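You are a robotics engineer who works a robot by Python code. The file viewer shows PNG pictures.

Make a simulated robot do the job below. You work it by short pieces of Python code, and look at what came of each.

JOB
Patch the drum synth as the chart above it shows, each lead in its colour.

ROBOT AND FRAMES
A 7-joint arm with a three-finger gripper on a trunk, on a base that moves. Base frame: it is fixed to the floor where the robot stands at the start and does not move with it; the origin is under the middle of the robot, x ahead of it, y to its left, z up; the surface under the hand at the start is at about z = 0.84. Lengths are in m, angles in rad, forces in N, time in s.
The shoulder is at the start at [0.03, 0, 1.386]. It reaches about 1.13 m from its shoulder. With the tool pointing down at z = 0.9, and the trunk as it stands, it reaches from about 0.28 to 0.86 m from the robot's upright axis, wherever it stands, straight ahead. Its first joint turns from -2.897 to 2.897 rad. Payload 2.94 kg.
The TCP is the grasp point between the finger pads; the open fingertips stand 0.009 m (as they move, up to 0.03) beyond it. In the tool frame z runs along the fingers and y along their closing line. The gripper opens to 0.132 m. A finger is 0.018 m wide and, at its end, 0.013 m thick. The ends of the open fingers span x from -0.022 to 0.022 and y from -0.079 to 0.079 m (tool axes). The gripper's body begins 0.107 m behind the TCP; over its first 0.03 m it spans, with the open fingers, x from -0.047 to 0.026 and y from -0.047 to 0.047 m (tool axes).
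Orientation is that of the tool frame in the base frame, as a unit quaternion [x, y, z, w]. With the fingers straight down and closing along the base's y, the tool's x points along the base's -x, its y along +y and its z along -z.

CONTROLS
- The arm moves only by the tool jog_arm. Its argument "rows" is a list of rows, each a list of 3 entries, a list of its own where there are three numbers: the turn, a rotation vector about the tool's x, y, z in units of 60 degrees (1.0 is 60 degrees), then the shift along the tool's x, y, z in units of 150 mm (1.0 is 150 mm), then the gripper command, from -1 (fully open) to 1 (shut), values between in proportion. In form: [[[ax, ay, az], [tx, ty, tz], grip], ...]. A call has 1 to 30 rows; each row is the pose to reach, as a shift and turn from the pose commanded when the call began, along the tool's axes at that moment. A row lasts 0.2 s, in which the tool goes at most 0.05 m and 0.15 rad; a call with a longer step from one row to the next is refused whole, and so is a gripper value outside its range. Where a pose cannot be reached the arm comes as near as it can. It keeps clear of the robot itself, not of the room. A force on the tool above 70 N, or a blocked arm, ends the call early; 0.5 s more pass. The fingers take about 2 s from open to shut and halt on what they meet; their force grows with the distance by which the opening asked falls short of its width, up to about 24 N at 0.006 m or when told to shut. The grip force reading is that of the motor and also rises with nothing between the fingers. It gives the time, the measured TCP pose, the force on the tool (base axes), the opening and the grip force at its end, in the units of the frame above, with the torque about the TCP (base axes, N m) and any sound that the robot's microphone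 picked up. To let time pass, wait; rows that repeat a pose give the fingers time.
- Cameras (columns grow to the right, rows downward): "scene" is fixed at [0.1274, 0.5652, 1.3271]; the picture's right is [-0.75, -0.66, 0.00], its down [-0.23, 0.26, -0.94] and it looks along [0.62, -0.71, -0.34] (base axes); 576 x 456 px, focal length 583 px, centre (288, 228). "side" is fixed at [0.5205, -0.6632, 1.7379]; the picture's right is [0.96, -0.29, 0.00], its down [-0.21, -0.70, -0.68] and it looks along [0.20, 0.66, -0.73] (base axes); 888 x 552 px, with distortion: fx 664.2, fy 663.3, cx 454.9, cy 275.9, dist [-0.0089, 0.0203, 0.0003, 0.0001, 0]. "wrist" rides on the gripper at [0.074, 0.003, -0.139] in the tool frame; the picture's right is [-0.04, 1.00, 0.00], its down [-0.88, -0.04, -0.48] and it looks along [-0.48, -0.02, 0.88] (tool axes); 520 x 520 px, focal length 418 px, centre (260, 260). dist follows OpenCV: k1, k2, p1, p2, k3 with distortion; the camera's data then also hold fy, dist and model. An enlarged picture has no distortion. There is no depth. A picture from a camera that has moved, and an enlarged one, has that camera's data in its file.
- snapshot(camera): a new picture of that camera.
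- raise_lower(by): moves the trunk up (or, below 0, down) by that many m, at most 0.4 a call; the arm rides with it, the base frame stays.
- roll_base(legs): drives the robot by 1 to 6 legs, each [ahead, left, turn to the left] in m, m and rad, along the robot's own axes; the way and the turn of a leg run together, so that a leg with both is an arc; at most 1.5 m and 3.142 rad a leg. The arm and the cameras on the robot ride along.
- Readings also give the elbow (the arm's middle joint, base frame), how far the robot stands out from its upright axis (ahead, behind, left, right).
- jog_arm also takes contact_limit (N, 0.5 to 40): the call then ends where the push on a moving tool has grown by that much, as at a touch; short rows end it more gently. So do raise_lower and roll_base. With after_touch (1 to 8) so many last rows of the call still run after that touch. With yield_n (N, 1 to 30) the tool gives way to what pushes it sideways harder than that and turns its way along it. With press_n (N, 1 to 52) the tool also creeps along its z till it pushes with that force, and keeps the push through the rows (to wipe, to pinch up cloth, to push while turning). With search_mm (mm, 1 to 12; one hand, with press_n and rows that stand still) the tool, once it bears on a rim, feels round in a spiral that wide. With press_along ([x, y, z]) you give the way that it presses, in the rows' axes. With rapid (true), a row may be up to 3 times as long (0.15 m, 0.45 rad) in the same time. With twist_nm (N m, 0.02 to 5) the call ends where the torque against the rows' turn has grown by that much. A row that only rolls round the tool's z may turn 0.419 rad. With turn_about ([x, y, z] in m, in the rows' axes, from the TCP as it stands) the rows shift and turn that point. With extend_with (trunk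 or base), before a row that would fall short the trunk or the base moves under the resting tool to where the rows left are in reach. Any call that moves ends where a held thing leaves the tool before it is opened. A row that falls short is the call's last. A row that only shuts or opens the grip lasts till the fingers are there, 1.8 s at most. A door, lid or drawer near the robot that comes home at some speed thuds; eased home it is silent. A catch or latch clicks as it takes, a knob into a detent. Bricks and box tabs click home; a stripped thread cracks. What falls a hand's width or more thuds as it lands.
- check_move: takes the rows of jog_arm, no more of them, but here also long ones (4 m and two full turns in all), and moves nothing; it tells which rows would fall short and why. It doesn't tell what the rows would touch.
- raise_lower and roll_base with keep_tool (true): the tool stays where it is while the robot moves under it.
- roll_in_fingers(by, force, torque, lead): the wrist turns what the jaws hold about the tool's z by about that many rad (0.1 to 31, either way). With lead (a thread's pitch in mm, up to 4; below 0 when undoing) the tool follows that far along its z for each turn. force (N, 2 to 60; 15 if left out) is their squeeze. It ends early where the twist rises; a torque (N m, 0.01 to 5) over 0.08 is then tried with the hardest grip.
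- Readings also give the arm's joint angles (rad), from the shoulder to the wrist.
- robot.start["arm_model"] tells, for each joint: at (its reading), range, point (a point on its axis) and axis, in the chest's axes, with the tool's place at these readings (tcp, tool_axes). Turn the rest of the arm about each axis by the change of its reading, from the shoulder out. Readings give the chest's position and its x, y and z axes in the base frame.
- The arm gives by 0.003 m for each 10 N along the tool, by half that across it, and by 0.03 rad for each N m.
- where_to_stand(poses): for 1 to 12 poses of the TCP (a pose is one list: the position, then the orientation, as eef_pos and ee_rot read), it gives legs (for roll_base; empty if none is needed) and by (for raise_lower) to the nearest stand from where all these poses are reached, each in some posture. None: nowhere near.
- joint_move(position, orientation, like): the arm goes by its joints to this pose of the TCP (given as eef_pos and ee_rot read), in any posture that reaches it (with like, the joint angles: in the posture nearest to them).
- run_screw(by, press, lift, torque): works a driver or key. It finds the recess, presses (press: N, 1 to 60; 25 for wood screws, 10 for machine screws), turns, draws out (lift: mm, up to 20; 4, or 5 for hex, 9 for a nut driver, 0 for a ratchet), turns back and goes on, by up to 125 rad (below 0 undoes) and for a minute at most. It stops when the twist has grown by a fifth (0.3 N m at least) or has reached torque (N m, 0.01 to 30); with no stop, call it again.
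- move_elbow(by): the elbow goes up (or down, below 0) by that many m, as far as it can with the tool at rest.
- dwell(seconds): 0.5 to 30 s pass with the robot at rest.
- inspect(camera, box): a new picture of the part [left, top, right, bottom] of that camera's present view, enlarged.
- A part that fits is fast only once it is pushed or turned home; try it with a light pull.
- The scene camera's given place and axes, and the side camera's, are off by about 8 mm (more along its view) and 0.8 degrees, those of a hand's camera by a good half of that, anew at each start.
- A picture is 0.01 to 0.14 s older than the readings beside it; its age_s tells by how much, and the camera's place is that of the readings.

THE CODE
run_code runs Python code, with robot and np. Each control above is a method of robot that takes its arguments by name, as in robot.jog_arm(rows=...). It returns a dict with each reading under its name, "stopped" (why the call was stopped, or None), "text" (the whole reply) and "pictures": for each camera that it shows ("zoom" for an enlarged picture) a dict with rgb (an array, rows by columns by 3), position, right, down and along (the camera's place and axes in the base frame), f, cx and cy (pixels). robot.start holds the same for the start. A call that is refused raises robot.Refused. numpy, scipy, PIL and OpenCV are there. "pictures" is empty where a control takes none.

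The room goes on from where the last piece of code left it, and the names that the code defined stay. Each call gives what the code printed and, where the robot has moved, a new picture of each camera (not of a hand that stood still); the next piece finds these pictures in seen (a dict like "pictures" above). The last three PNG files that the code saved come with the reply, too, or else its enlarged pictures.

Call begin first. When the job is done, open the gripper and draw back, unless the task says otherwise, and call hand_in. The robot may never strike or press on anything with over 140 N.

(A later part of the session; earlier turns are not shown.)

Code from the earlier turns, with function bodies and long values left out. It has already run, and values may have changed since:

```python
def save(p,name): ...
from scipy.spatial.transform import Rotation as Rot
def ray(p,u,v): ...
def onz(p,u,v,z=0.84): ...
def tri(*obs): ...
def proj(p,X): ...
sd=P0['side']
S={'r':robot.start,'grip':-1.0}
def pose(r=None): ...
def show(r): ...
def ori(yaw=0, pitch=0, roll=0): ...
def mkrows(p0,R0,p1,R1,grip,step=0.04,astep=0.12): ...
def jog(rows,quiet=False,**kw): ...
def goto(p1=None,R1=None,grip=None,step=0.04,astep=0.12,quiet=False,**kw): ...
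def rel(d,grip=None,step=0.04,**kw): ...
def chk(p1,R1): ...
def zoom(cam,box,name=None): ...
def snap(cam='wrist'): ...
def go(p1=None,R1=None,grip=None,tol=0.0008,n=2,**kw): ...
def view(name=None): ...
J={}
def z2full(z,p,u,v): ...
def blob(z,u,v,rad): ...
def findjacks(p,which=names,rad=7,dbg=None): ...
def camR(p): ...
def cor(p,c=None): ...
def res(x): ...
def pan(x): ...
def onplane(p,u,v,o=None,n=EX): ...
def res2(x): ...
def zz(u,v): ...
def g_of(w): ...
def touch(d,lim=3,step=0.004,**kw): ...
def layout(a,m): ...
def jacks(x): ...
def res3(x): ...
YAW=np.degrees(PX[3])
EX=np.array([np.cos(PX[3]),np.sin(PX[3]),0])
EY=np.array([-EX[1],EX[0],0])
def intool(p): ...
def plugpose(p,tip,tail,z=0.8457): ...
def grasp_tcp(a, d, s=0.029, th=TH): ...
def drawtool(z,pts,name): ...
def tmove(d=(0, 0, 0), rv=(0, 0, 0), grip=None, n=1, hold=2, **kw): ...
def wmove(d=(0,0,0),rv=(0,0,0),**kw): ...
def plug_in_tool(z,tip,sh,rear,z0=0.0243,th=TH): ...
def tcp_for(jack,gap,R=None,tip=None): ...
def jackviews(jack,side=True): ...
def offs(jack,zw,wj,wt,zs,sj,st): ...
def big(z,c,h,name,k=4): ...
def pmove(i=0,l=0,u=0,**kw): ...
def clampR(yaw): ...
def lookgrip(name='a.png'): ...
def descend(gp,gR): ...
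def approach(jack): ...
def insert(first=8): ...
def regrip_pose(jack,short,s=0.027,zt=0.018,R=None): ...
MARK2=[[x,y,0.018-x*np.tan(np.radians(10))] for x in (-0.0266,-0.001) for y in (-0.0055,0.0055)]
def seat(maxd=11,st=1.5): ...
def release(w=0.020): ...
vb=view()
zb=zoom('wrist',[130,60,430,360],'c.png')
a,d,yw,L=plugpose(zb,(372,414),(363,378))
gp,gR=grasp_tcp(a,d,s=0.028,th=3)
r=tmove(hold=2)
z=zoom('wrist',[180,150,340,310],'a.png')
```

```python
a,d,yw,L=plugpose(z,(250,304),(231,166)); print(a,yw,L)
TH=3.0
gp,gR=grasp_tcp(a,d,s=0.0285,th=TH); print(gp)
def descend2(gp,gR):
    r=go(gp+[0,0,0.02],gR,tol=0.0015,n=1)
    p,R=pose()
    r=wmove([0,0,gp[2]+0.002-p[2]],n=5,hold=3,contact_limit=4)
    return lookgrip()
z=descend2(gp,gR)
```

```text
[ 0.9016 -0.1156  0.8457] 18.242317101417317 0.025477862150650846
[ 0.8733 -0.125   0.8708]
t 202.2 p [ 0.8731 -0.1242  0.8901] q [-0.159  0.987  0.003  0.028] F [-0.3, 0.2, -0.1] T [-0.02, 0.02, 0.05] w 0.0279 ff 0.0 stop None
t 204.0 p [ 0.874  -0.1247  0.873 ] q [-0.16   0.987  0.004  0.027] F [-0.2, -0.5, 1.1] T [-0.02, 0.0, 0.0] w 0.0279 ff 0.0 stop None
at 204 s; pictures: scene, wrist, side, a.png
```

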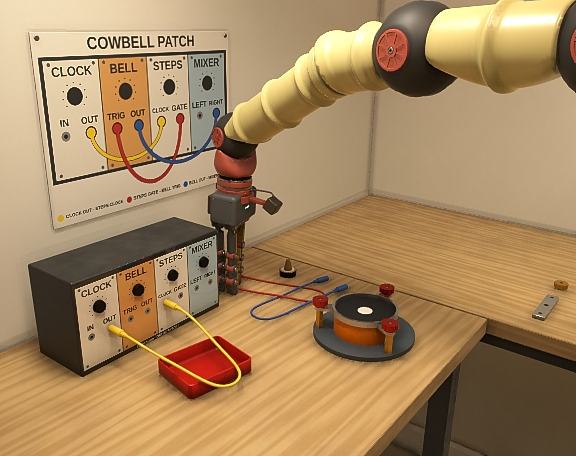

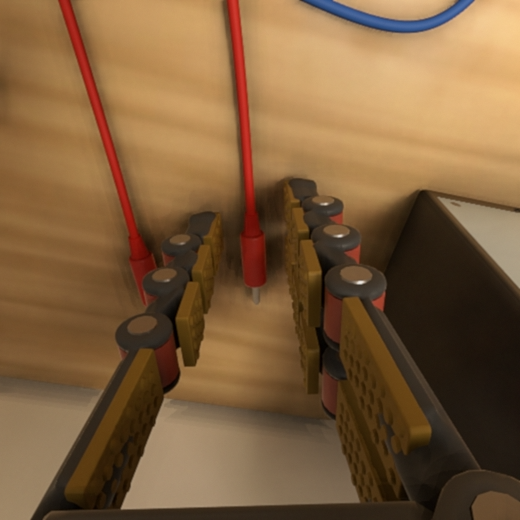

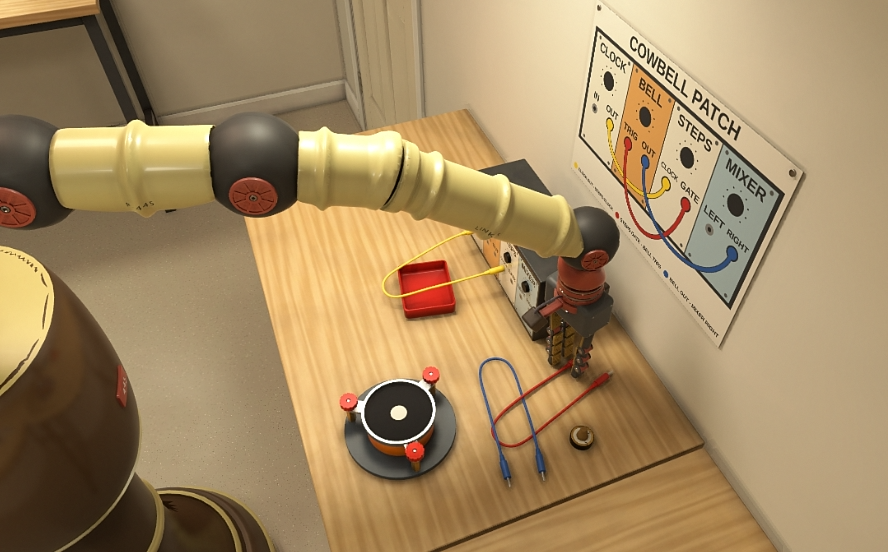

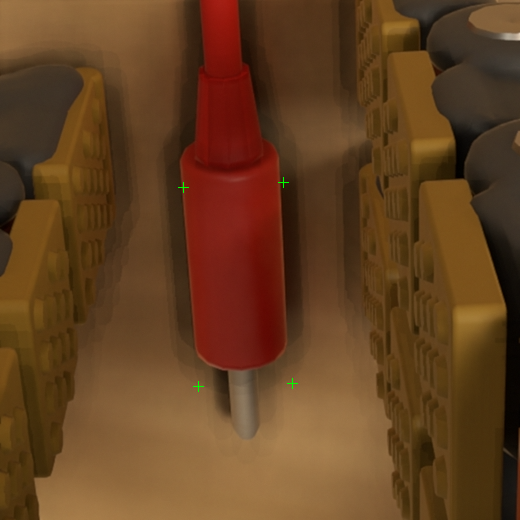

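```python
def grab():
    r=tmove(grip=g_of(0.017),hold=2,quiet=True)
    for i in range(8):
        r=wmove([0,0,-0.0008],hold=4,quiet=True)
        mf=r.get('mean force',r['force'])
        if mf[2]>1.6: break
    show(r); print('steps',i+1,mf)
    r=wmove([0,0,0.0003+0.0003*max(0,mf[2])],hold=1,quiet=True)
    r=tmove(grip=1,hold=4)
    z=lookgrip('a.png')
    r=wmove([0,0,0.03],n=4)
    return lookgrip('b.png')
z=grab()
```

```text
t 210.7 p [ 0.8723 -0.124   0.8703] q [-0.16   0.987  0.     0.029] F [1.3, 0.3, 2.0] T [-0.01, 0.03, 0.03] w 0.0164 ff 0.1 stop None
steps 5 [1.17, -0.1, 1.89]
t 213.0 p [ 0.8742 -0.1247  0.8702] q [-0.16   0.987  0.     0.026] F [-1.0, 0.4, 0.2] T [-0.01, 0.02, 0.0] w 0.0108 ff 24.0 stop None
t 214.4 p [ 0.8732 -0.1251  0.9002] q [-0.16   0.987  0.     0.026] F [0.7, -1.2, -0.5] T [0.04, 0.01, 0.0] w 0.0108 ff 23.4 stop None
at 214 s; pictures: scene, wrist, side, a.png, b.png
```

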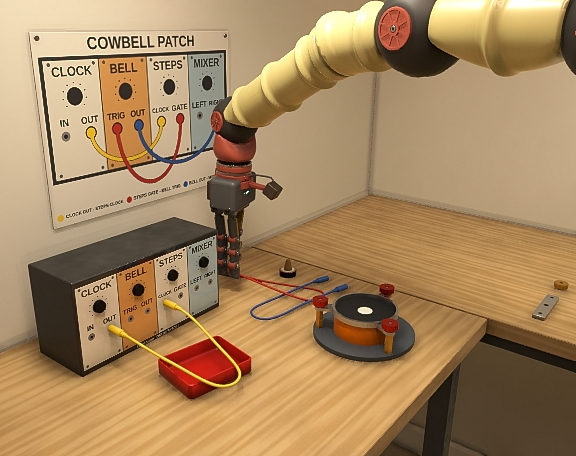

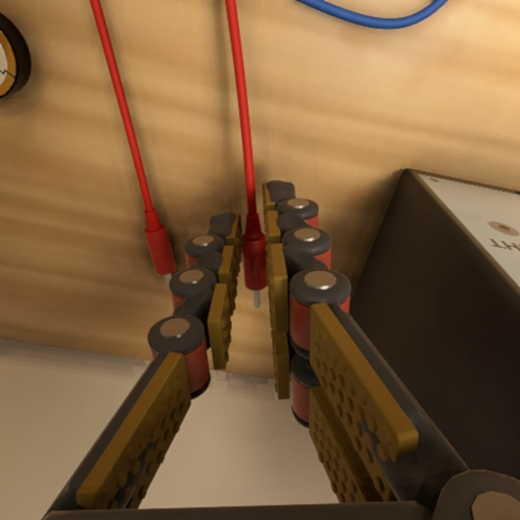

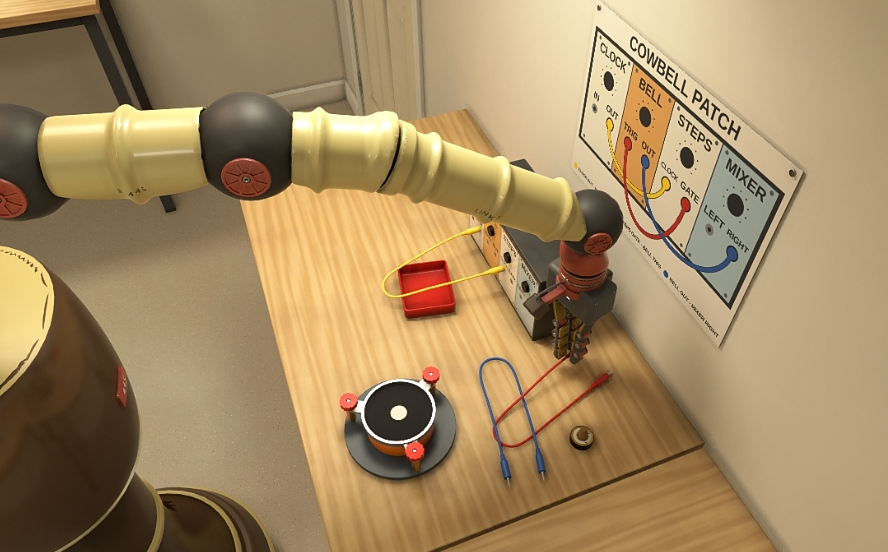

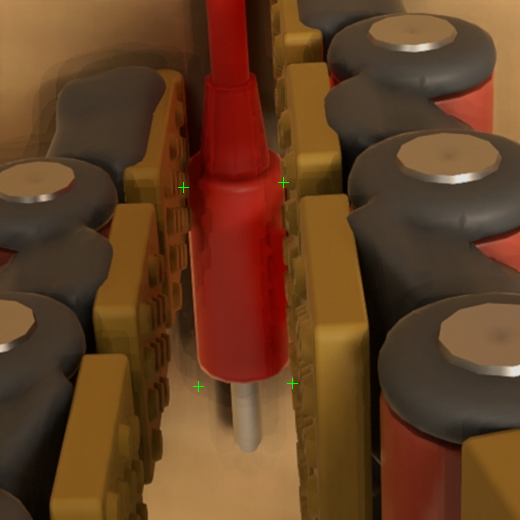

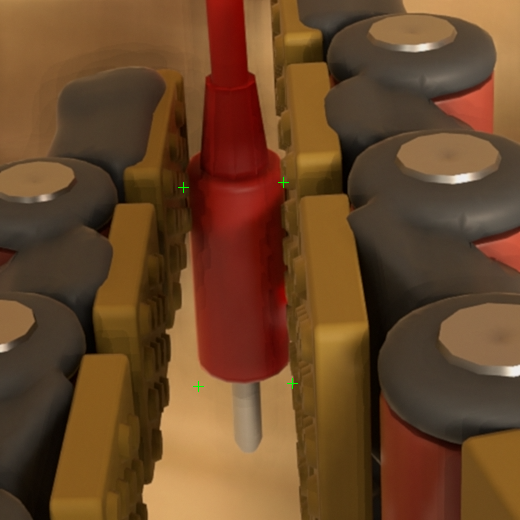

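```python
T_,S_,R_=plug_in_tool(z,(249,449),(243,362),(235,168),z0=0.0238,th=TH); print(T_,S_,R_); TIP=T_.copy()
RI=ori(yaw=YAW,pitch=TH)
r=goto([0.872,-0.13,0.98],clampR(22),step=0.015)
zs=zoom('side',[440,330,640,500],'a.png')
r=goto([0.79,-0.115,0.99],clampR(40),step=0.015,astep=0.06)
r=goto([0.755,-0.04,0.98],clampR(50),step=0.015,astep=0.06)
zc=zoom('scene',[170,200,370,358],'b.png')
```

```text
[-0.039  -0.0001  0.0258] [-0.0262 -0.0002  0.0252] [-0.0006  0.0003  0.0238]
t 216.0 p [ 0.8712 -0.1304  0.9808] q [-0.19   0.981  0.006  0.03 ] F [-0.5, 0.0, -0.9] T [-0.01, -0.03, -0.01] w 0.0108 ff 23.8 stop None
t 218.0 p [ 0.7884 -0.1144  0.9878] q [-0.34   0.94   0.012  0.021] F [0.3, -0.6, -0.7] T [0.0, 0.05, 0.01] w 0.0108 ff 23.8 stop None
t 220.1 p [ 0.7547 -0.0389  0.9825] q [-0.421  0.907  0.007  0.024] F [-0.4, -0.2, -0.8] T [-0.01, 0.01, -0.01] w 0.0108 ff 24.0 stop None
at 220 s; pictures: scene, wrist, side, a.png, b.png
```

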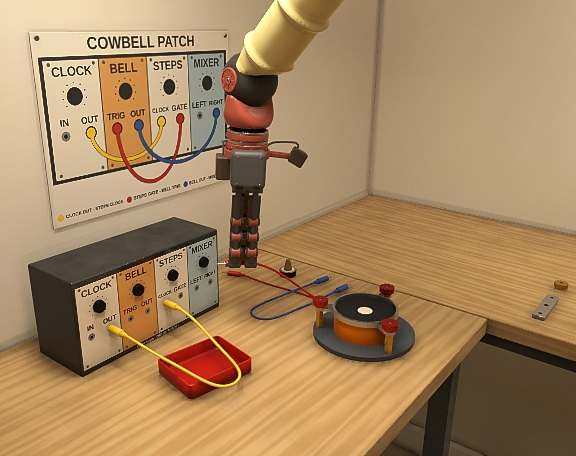

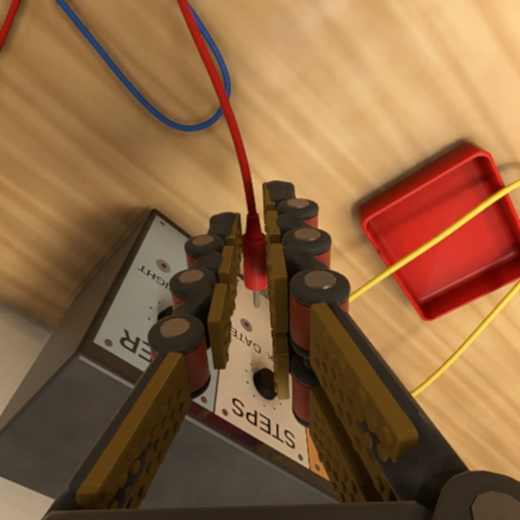

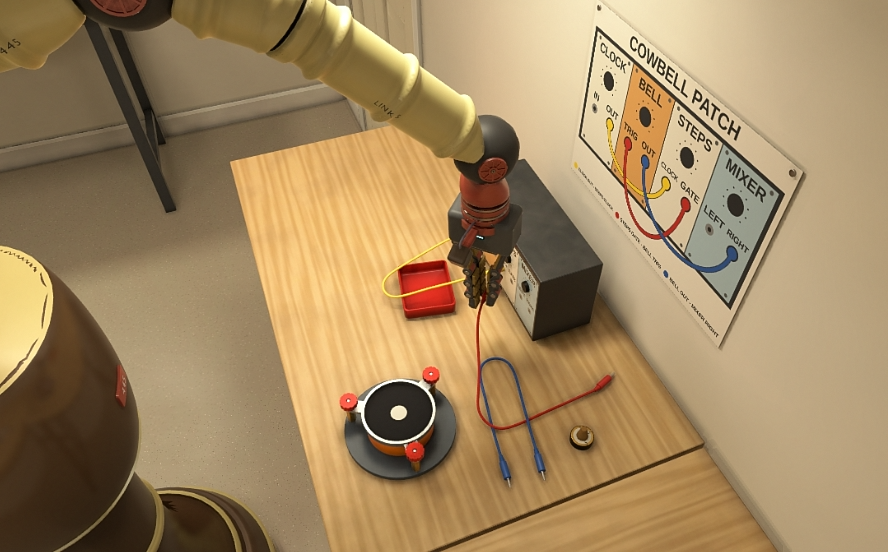

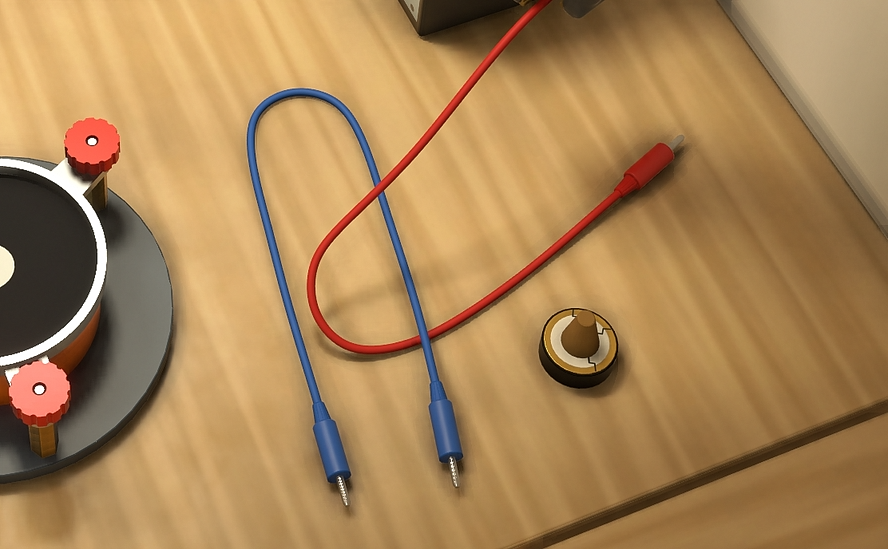

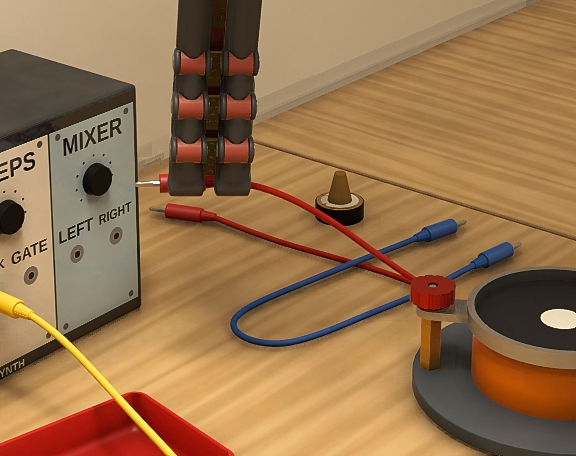

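```python
r=goto([0.735,0.05,0.975],clampR(35),step=0.015,astep=0.06)
zs=zoom('side',[400,260,640,500],'a.png')
r=goto([0.74,0.125,0.97],RI,step=0.015,astep=0.06)
zs=zoom('side',[380,240,640,500],'b.png')
```

```text
t 222.1 p [0.7352 0.048  0.9749] q [-0.304  0.952  0.011  0.029] F [0.6, 0.3, -1.0] T [0.03, 0.03, -0.03] w 0.0108 ff 24.0 stop None
t 224.9 p [0.741  0.1249 0.9697] q [-0.037  0.999 -0.002  0.024] F [-0.2, -0.4, 0.0] T [-0.01, 0.05, 0.01] w 0.0108 ff 23.7 stop None
at 225 s; pictures: scene, wrist, side, a.png, b.png
```

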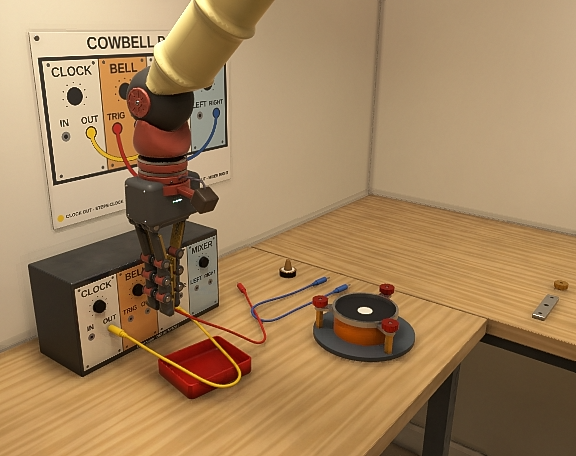

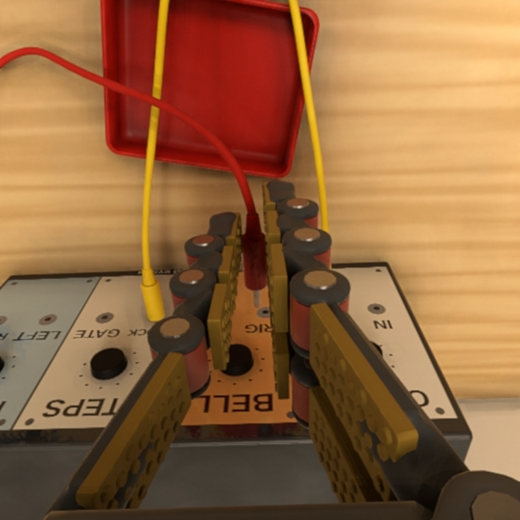

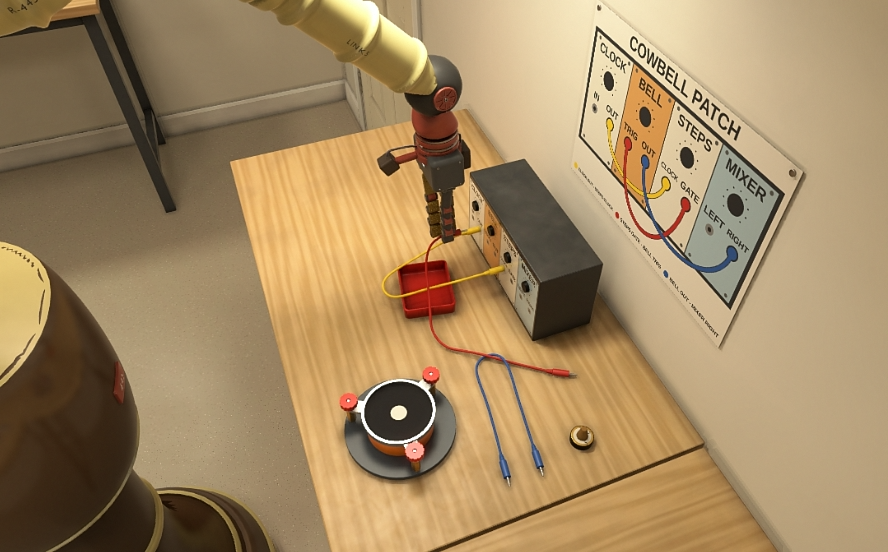

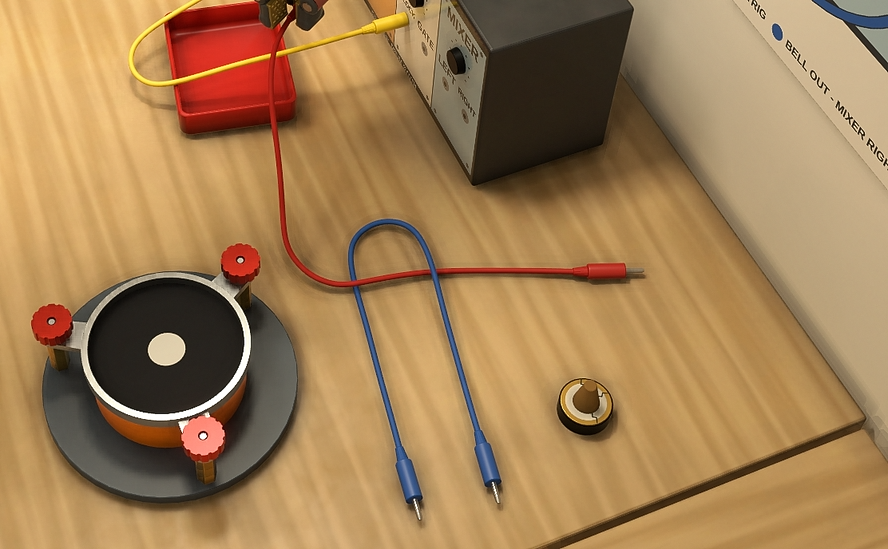

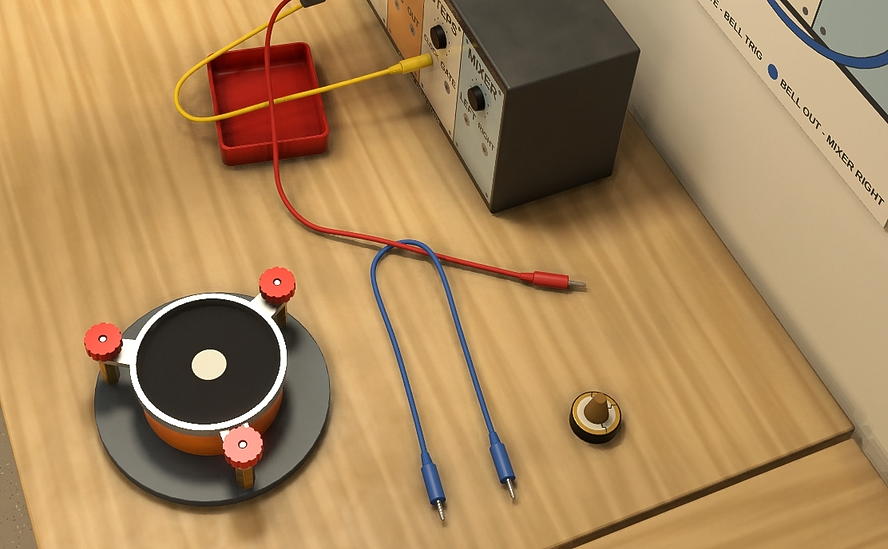

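```python
w,zw,zs=approach('TRIG')
```

```text
t 229.3 p [0.754  0.1298 0.9227] q [-0.035  0.999  0.002  0.026] F [-0.5, -0.8, 0.4] T [0.01, 0.0, 0.02] w 0.0108 ff 23.9 stop None
t 230.9 p [0.7752 0.1305 0.9217] q [-0.035  0.999  0.002  0.026] F [-0.2, 0.0, 0.5] T [0.02, -0.01, 0.02] w 0.0108 ff 23.9 stop None
at 231 s; pictures: scene, wrist, side, a.png, b.png
```

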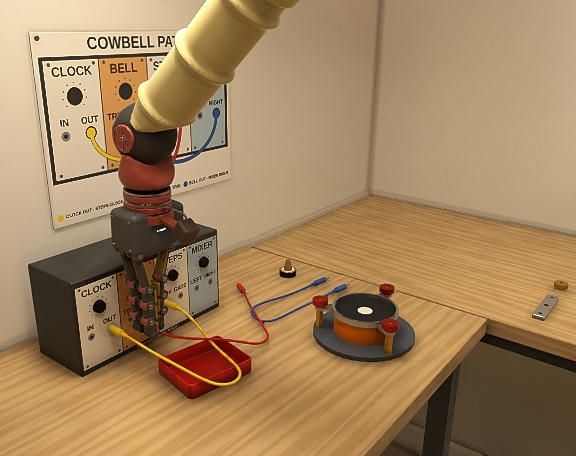

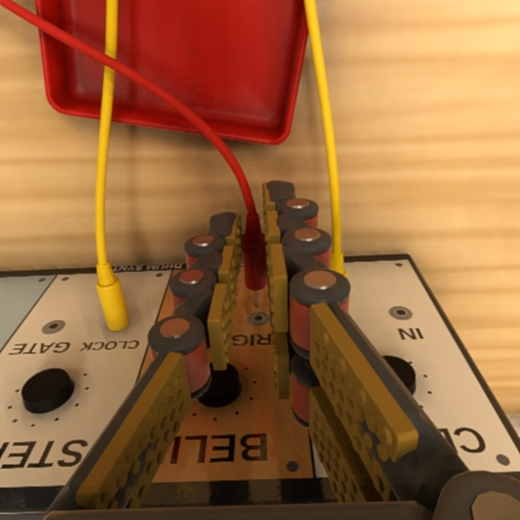

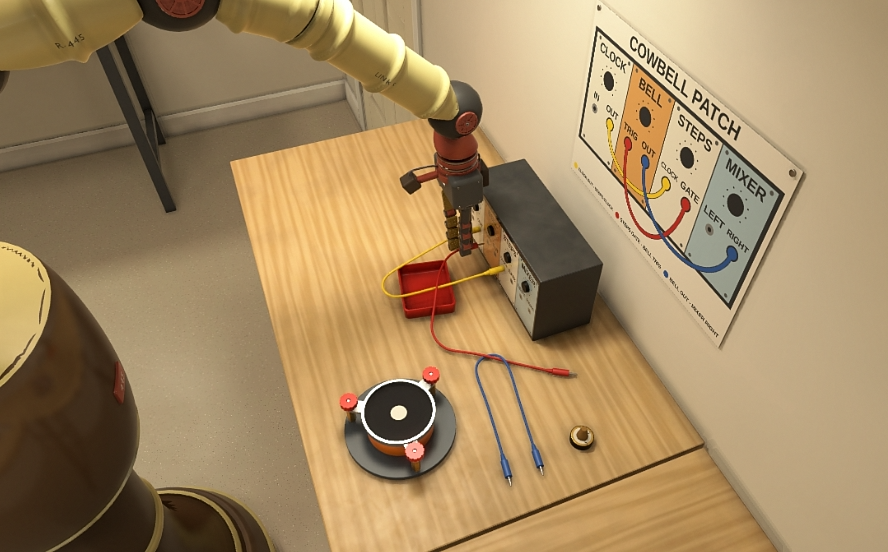

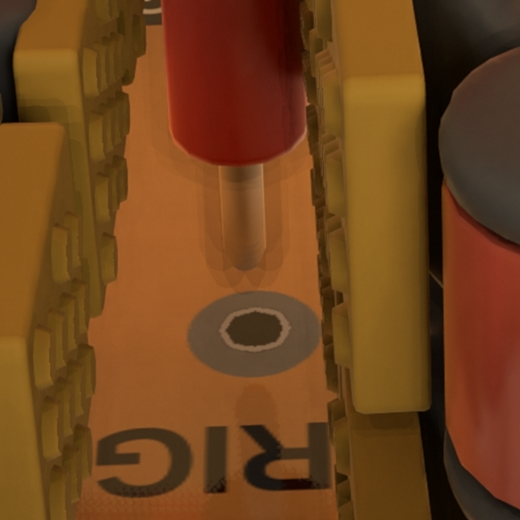

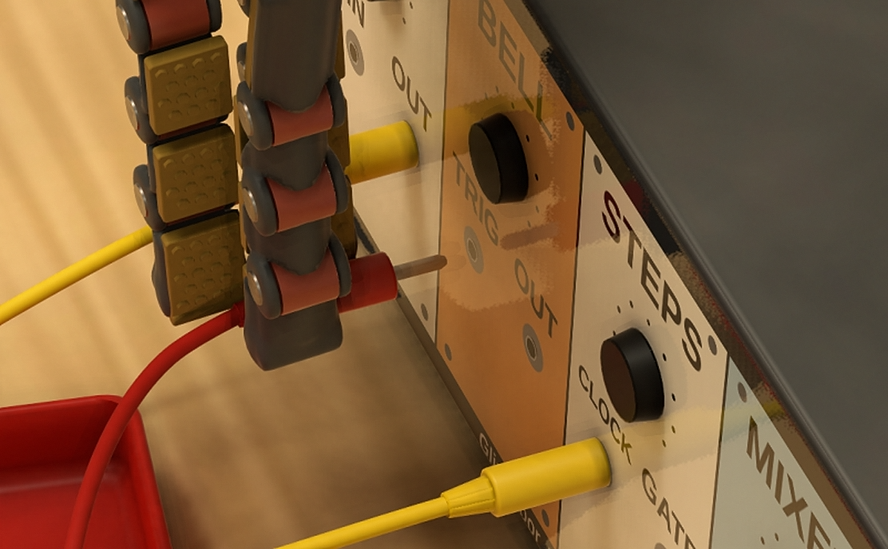

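```python
d=offs('TRIG',zw,(255,329),(244,251),zs,(473,249),(440,262))*1000
r=pmove(-d[0]-3.4,-d[1],-d[2]+0.2,n=3,hold=3)
w,zw,zs=jackviews('TRIG'); big(zs,(455,255),70,'b.png',5)
```

```text
tip - jack (in, left, up) mm [-8.0165 -0.5544 -0.485 ] res [-0.3707 -1.0799  0.6527 -0.8348]
t 232.2 p [0.7792 0.1316 0.9221] q [-0.035  0.999  0.002  0.026] F [0.3, -0.9, 0.2] T [-0.02, 0.0, -0.01] w 0.0108 ff 23.5 stop None
at 232 s; pictures: scene, wrist, side, a.png, b.png
```

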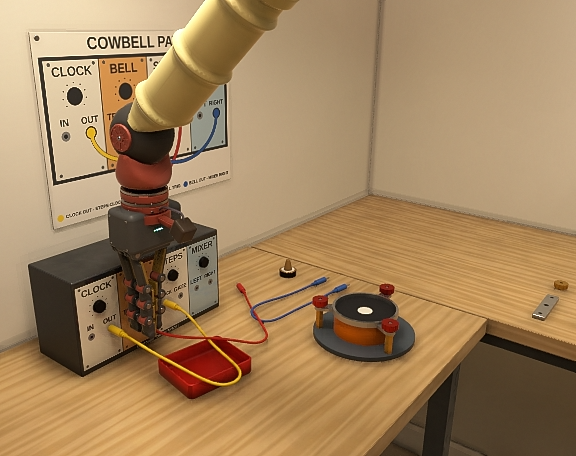

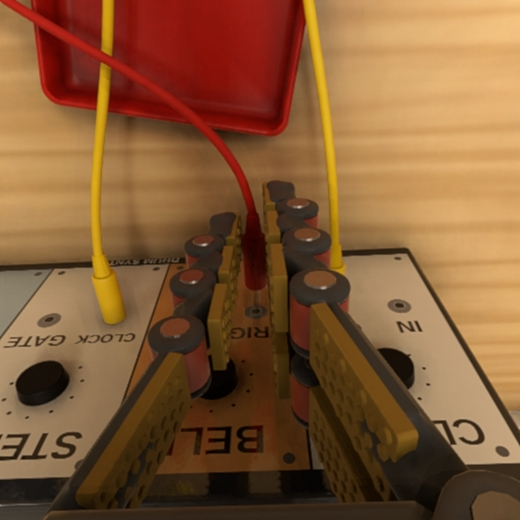

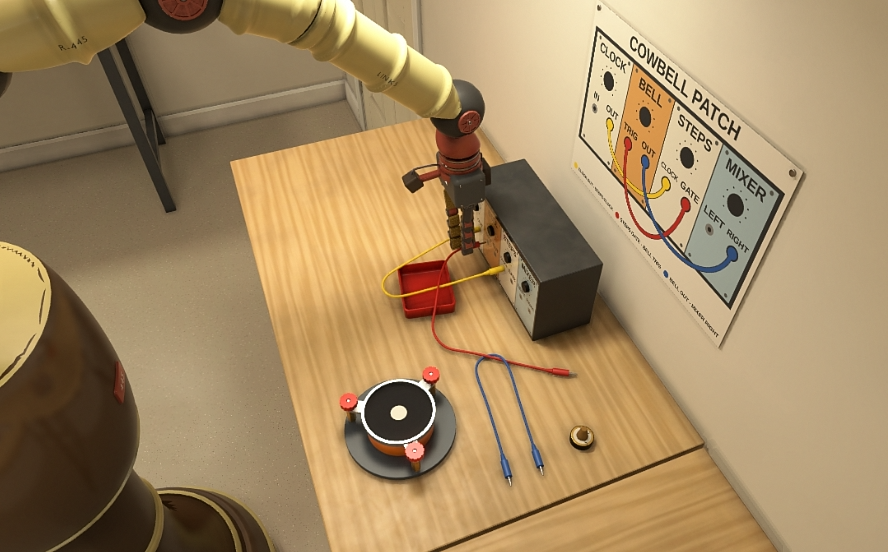

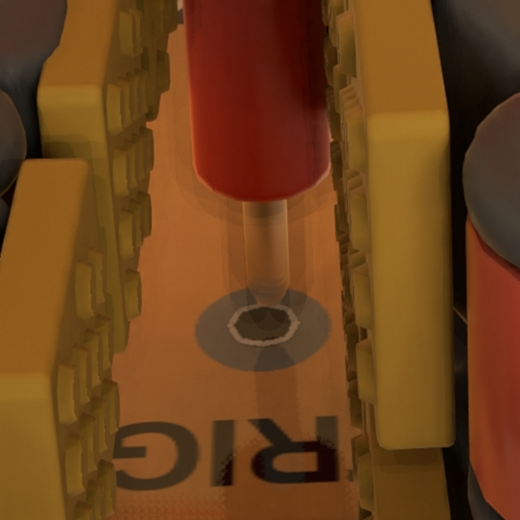

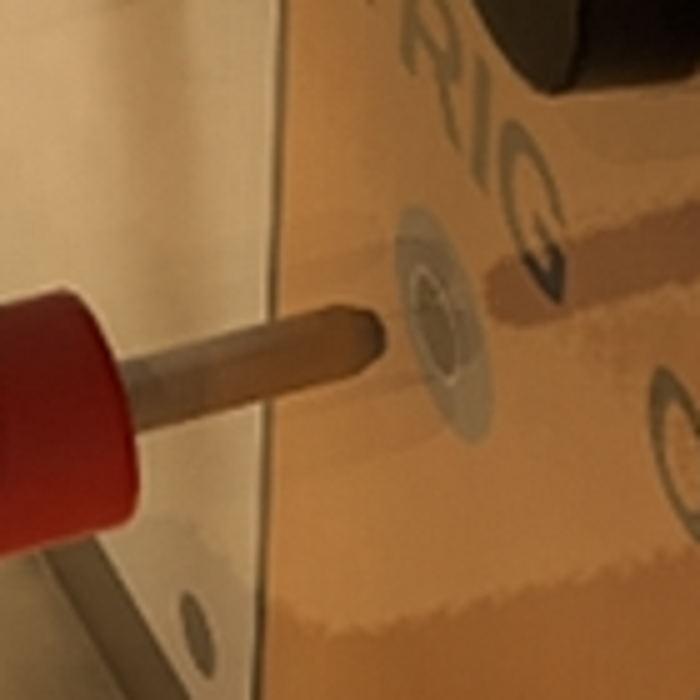

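```python
d=offs('TRIG',zw,(263,324),(268,286),zs,(385+435/5,185+321/5),(385+350/5,185+341/5))*1000
r=pmove(0.5,-d[1],-d[2],n=1,hold=2)
def stage1():
    r=pmove(8,0,0,n=8,hold=2,contact_limit=8)
    if r['stopped']: return False
    for i in range(3):
        r=pmove(2.0,0,0,n=2,hold=2)
        F=np.array(r['force'])
        if r['stopped'] or F@EX<-6.5: break
    return True
ok=stage1()
w,zw,zs=jackviews('TRIG')
```

```text
tip - jack (in, left, up) mm [-3.775   0.5769 -0.3379] res [-0.1769 -0.5237  0.3151 -0.4002]
t 232.9 p [0.7805 0.1311 0.9228] q [-0.035  0.999  0.002  0.026] F [-0.3, -0.5, -0.4] T [0.0, 0.02, 0.02] w 0.0108 ff 23.8 stop None
t 235.1 p [0.785  0.132  0.9226] q [-0.035  0.999  0.001  0.022] F [-5.0, -0.4, -2.5] T [0.02, 0.16, 0.01] w 0.0108 ff 23.7 stop None
t 236.0 p [0.7883 0.1311 0.9222] q [-0.035  0.999  0.001  0.025] F [-4.9, -0.3, 0.0] T [-0.01, 0.05, 0.0] w 0.0108 ff 24.0 stop None
t 236.9 p [0.7895 0.1322 0.9232] q [-0.034  0.999  0.     0.022] F [-6.3, -0.5, 0.2] T [-0.01, 0.16, -0.02] w 0.0108 ff 23.8 stop None
t 237.8 p [0.7915 0.1323 0.9231] q [-0.035  0.999  0.001  0.022] F [-9.6, -0.5, 1.6] T [-0.02, 0.15, 0.03] w 0.0108 ff 23.4 stop None
at 238 s; pictures: scene, wrist, side, a.png, b.png
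```

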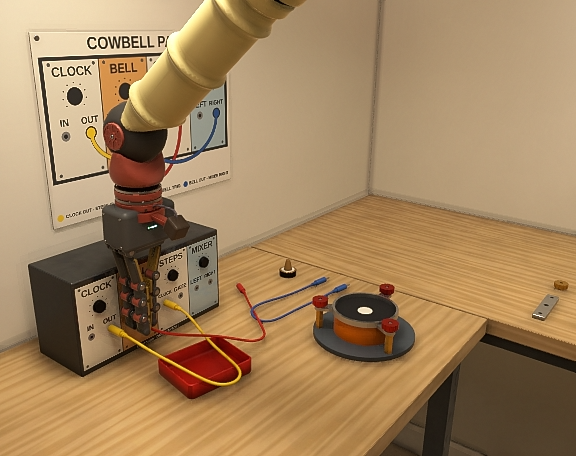

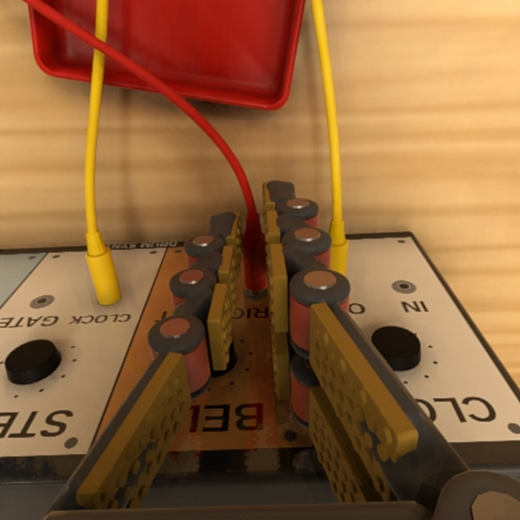

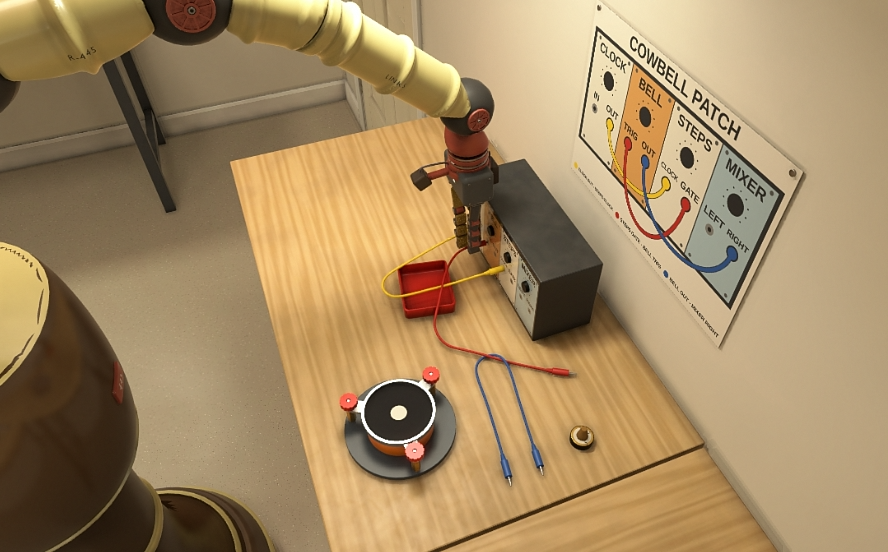

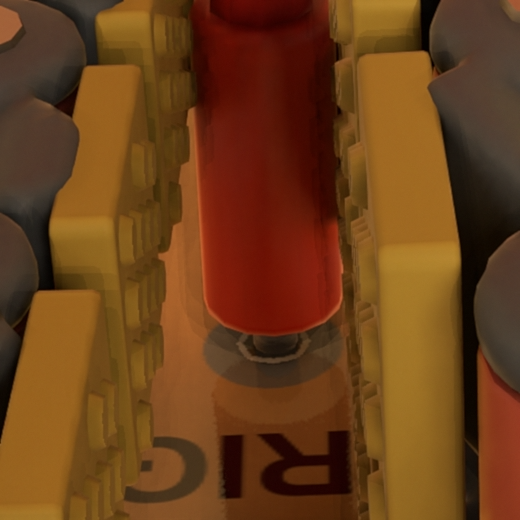

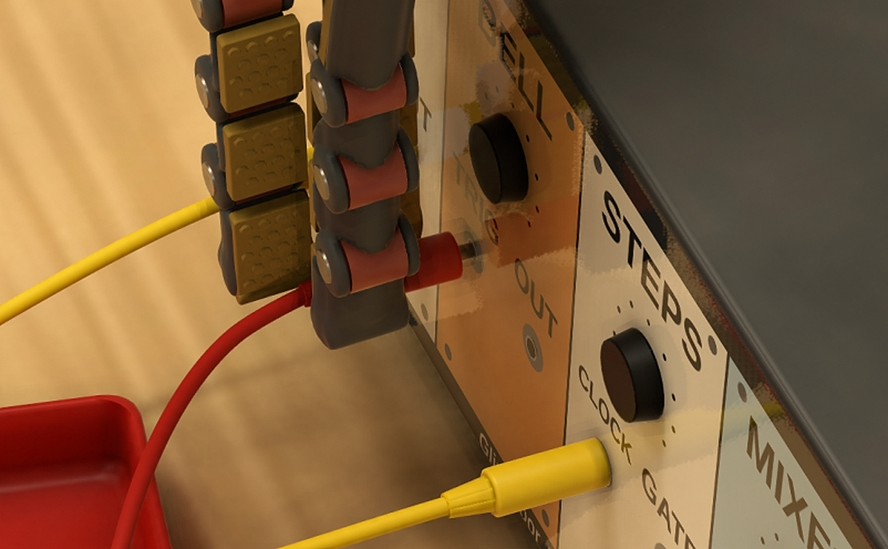

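```python
def ease():
    for i in range(6):
        F=np.array(S['r'].get('mean force',S['r']['force']))@EX
        if F>-1.5: break
        r=pmove(max(-2.5,min(-0.8,F*0.3)),0,0,n=1,hold=3,quiet=True)
    show(S['r'])
def regrip(jack,back=0.0008,z0=0.0238):
    ease()
    r=tmove(grip=g_of(0.018),hold=3)
    p,R=pose(); dR=Rot.from_rotvec(-EY*np.radians(10-TH))
    Rn=dR*R; P=p+R.apply([0,0,z0])-EX*back; pn=P-Rn.apply([0,0,0.0175])
    r=wmove(pn-p,dR.as_rotvec(),n=4,hold=3,contact_limit=4)
    z=zoom('wrist',[195,195,325,325]); drawtool(z,MARK2,'a.png')
    u,v=proj(sd,J[jack]); zs=zoom('side',[u-60,v-40,u+50,v+28],'b.png')
regrip('TRIG')
```

```text
t 239.6 p [0.7913 0.1325 0.9232] q [-0.034  0.999  0.001  0.026] F [1.1, -2.1, -2.8] T [-0.05, 0.05, -0.01] w 0.0108 ff 24.1 stop None
t 241.0 p [0.79   0.1331 0.9234] q [-0.034  0.999  0.     0.026] F [-0.7, -0.4, -0.9] T [0.01, 0.04, 0.04] w 0.0173 ff 0.1 stop None
t 242.8 p [0.7873 0.133  0.9163] q [-0.034  0.995  0.001  0.089] F [-0.1, 0.8, -0.2] T [-0.03, 0.0, 0.0] w 0.0173 ff 0.0 stop None
at 243 s; pictures: scene, wrist, side, a.png, b.png
```

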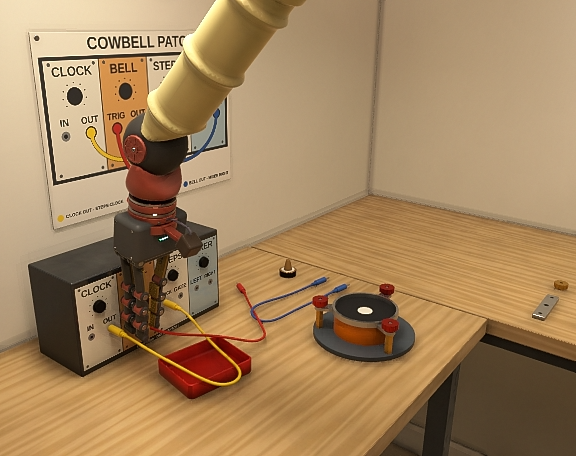

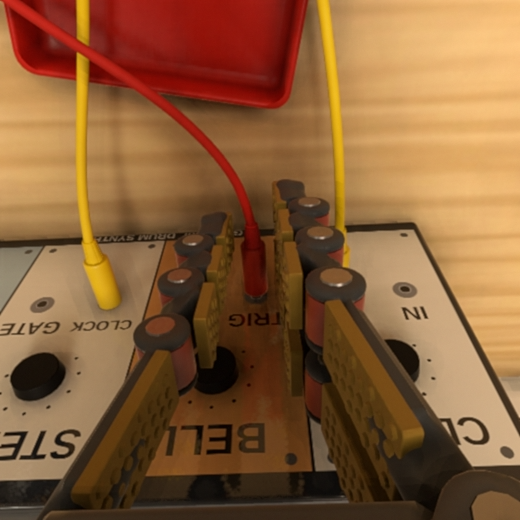

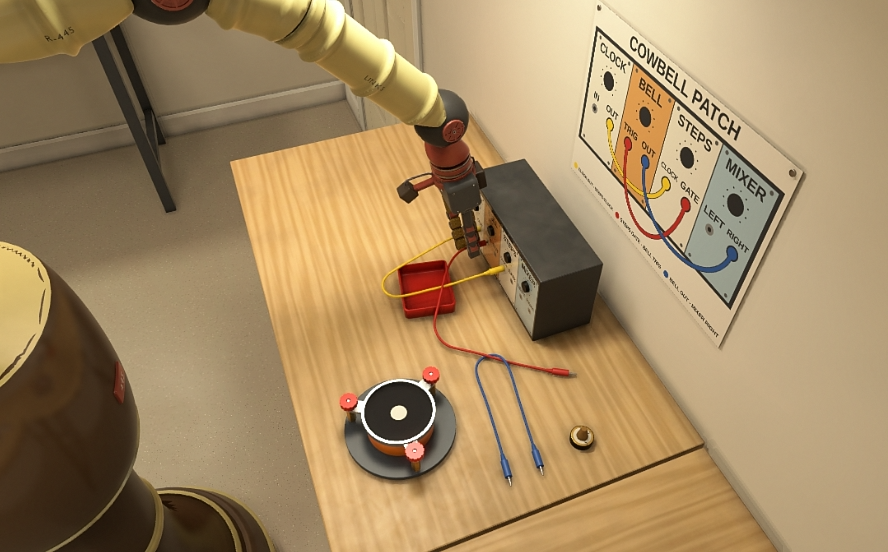

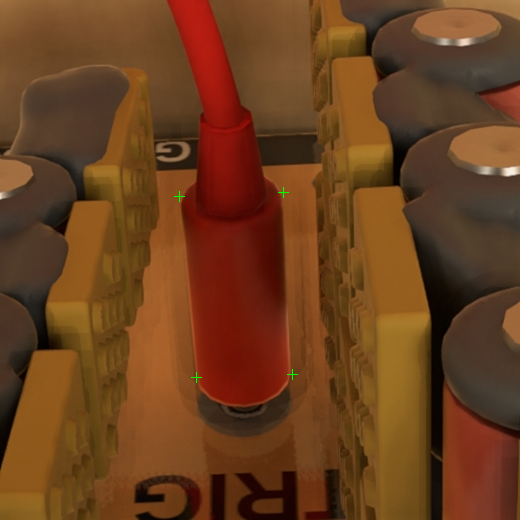

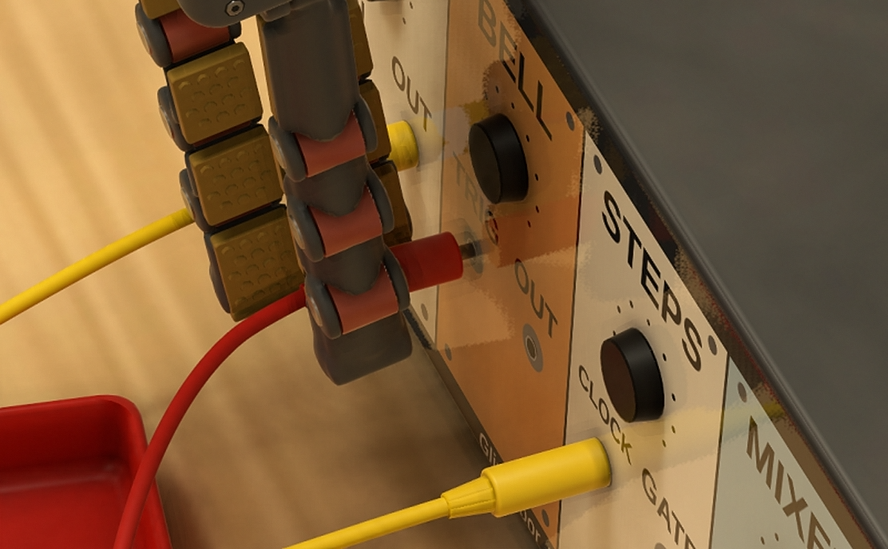

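```python
def seat2(jack):
    r=tmove(grip=1,hold=4)
    ok=seat()
    if ok:
        for i in range(3):
            F=np.array(S['r'].get('mean force',S['r']['force']))@EX
            if F<-12: break
            r=pmove(1.0,0,0,n=2,hold=3)
    return jackviews(jack)
r=pmove(1.5,0,0.3,hold=2)
w,zw,zs=seat2('TRIG')
```

```text
t 243.4 p [0.7869 0.1316 0.9175] q [-0.034  0.995  0.001  0.089] F [-0.1, -0.6, 0.6] T [0.0, -0.01, 0.01] w 0.0173 ff 0.0 stop None
t 246.0 p [0.7871 0.1316 0.9175] q [-0.035  0.996  0.002  0.088] F [-0.1, 2.8, 0.3] T [0.07, 0.08, 0.13] w 0.0109 ff 23.6 stop None
t 246.9 p [0.7871 0.1316 0.9177] q [-0.036  0.996  0.001  0.085] F [-3.8, 1.2, -0.7] T [0.02, 0.15, 0.08] w 0.0109 ff 24.0 stop None
t 247.8 p [0.7872 0.1317 0.9178] q [-0.035  0.996  0.001  0.084] F [-7.3, 1.1, 0.3] T [0.05, 0.17, 0.04] w 0.0109 ff 23.6 stop None
t 248.7 p [0.7886 0.1327 0.9163] q [-0.036  0.996  0.001  0.084] F [-12.0, 0.9, 2.4] T [0.01, 0.11, 0.11] w 0.0109 ff 23.9 stop None
t 249.6 p [0.7917 0.1323 0.9161] q [-0.037  0.996  0.002  0.086] F [-9.1, 2.4, 3.0] T [0.04, 0.03, 0.16] w 0.0109 ff 23.7 stop None
t 250.5 p [0.7932 0.1325 0.9162] q [-0.037  0.996  0.002  0.083] F [-9.0, 0.2, 1.1] T [0.02, 0.1, 0.11] w 0.0109 ff 24.1 stop None
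   >> heard: snap
t 251.2 p [0.7932 0.1325 0.9162] q [-0.037  0.996  0.002  0.083] F [-9.0, 1.4, -0.4] T [0.04, 0.11, 0.1] w 0.0109 ff 23.6 stop None
pushed 7.5 snapped True
t 252.3 p [0.7929 0.1328 0.9164] q [-0.037  0.996  0.002  0.082] F [-10.9, 1.5, 1.4] T [0.05, 0.14, 0.09] w 0.0109 ff 23.9 stop None
t 253.4 p [0.7931 0.1328 0.9159] q [-0.035  0.996  0.002  0.082] F [-15.7, 1.4, 4.6] T [0.02, 0.13, 0.1] w 0.0109 ff 24.4 stop None
at 253 s; pictures: scene, wrist, side, a.png, b.png
```

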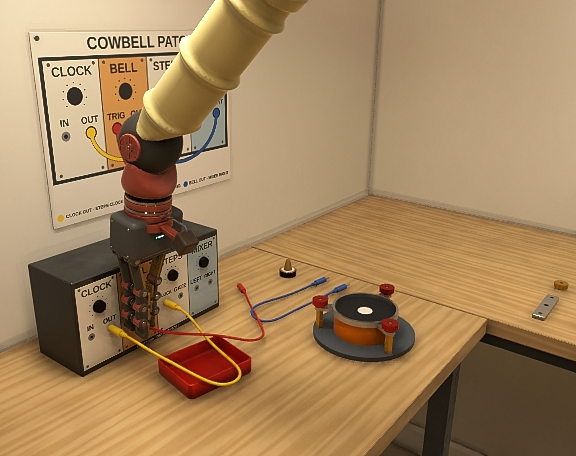

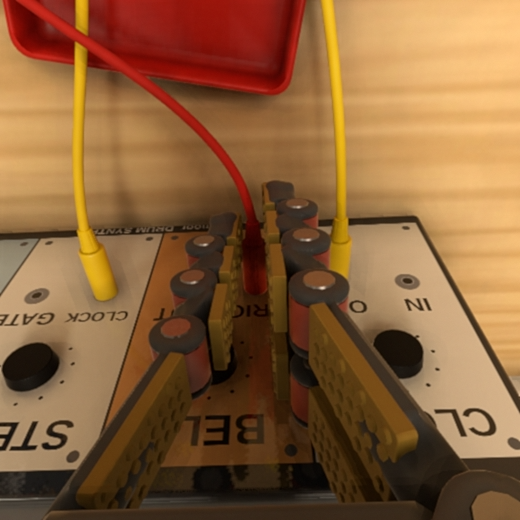

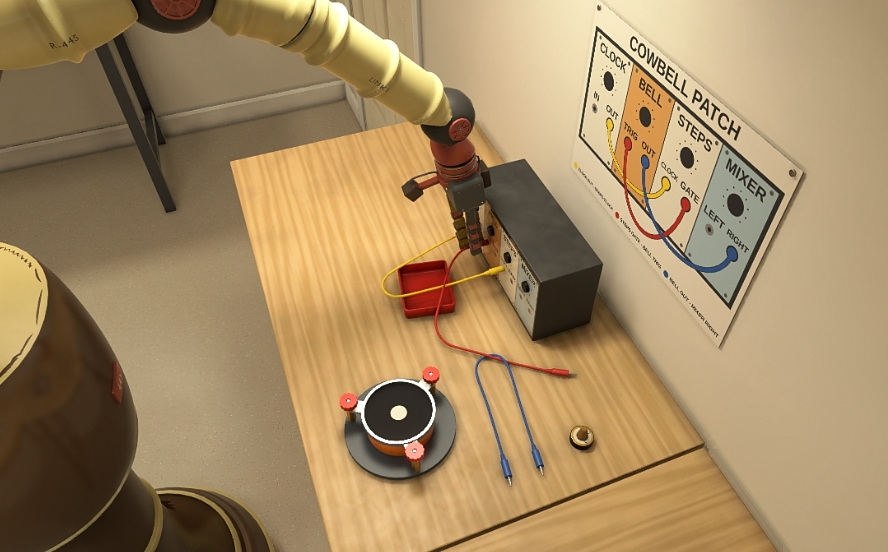

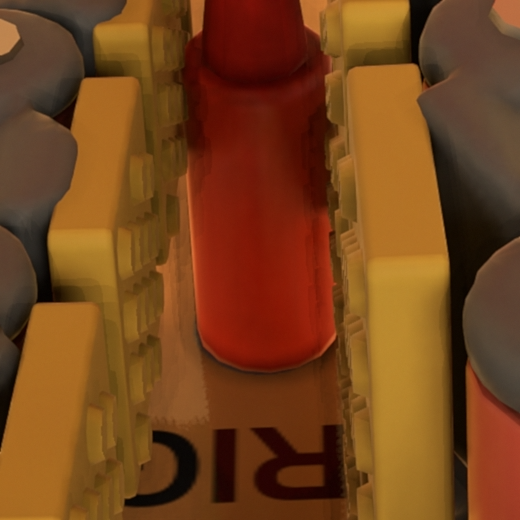

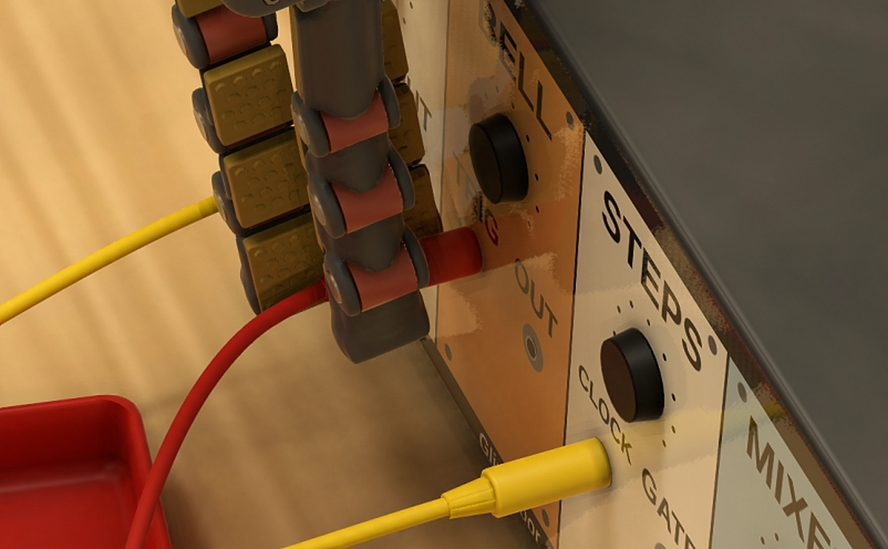

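```python
release(0.018)
w,zw,zs=jackviews('TRIG')
a,d,yw,L=plugpose(vb,(132,159),(166,163)); print(a,yw,L)
gp,gR=grasp_tcp(a,d,s=0.0285,th=TH); print(gp)
r=goto([0.74,-0.05,1.03],clampR(-40),grip=g_of(0.028))
r=go(gp+[0,0,0.10],gR,tol=0.003,n=1)
r=go(gp+[0,0,0.04],gR,tol=0.003,n=1); print(r['joint angles'])
z=zoom('wrist',[180,150,340,310],'c.png')
```

```text
t 256.1 p [0.7928 0.1326 0.9154] q [-0.036  0.996  0.003  0.087] F [0.8, 2.0, 0.5] T [0.0, 0.17, 0.15] w 0.0109 ff 24.2 stop None
t 257.5 p [0.7924 0.1314 0.9169] q [-0.036  0.996  0.003  0.086] F [0.0, -0.7, -0.4] T [0.01, 0.01, -0.02] w 0.0184 ff 0.1 stop None
t 258.8 p [0.7889 0.1312 0.9498] q [-0.036  0.996  0.003  0.087] F [-0.2, -0.1, 0.3] T [-0.02, -0.03, 0.0] w 0.0184 ff 0.1 stop None
t 260.0 p [0.7527 0.1272 0.999 ] q [-0.036  0.996  0.003  0.086] F [0.3, -0.4, 0.1] T [-0.01, 0.0, 0.01] w 0.0184 ff 0.0 stop None
[ 0.7641 -0.2838  0.8457] -99.62312563023175 0.02568327242483165
[ 0.7691 -0.2544  0.8708]
t 261.9 p [ 0.7375 -0.049   1.0302] q [ 0.343  0.939 -0.01   0.024] F [0.4, -0.4, -0.3] T [0.01, 0.02, 0.01] w 0.0285 ff 0.0 stop None
t 266.0 p [ 0.7708 -0.2549  0.9699] q [ 0.764  0.644 -0.021  0.016] F [-0.9, 0.6, -0.1] T [-0.02, -0.02, 0.0] w 0.0285 ff 0.0 stop None
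t 268.7 p [ 0.7682 -0.2526  0.9099] q [ 0.765  0.644 -0.019  0.018] F [-0.5, 0.8, -0.4] T [-0.04, 0.0, 0.02] w 0.0285 ff 0.1 stop None
[0.314, 1.068, 0.257, 0.929, -0.065, 0.873, 1.47]
at 269 s; pictures: scene, wrist, side, a.png, b.png, c.png
```

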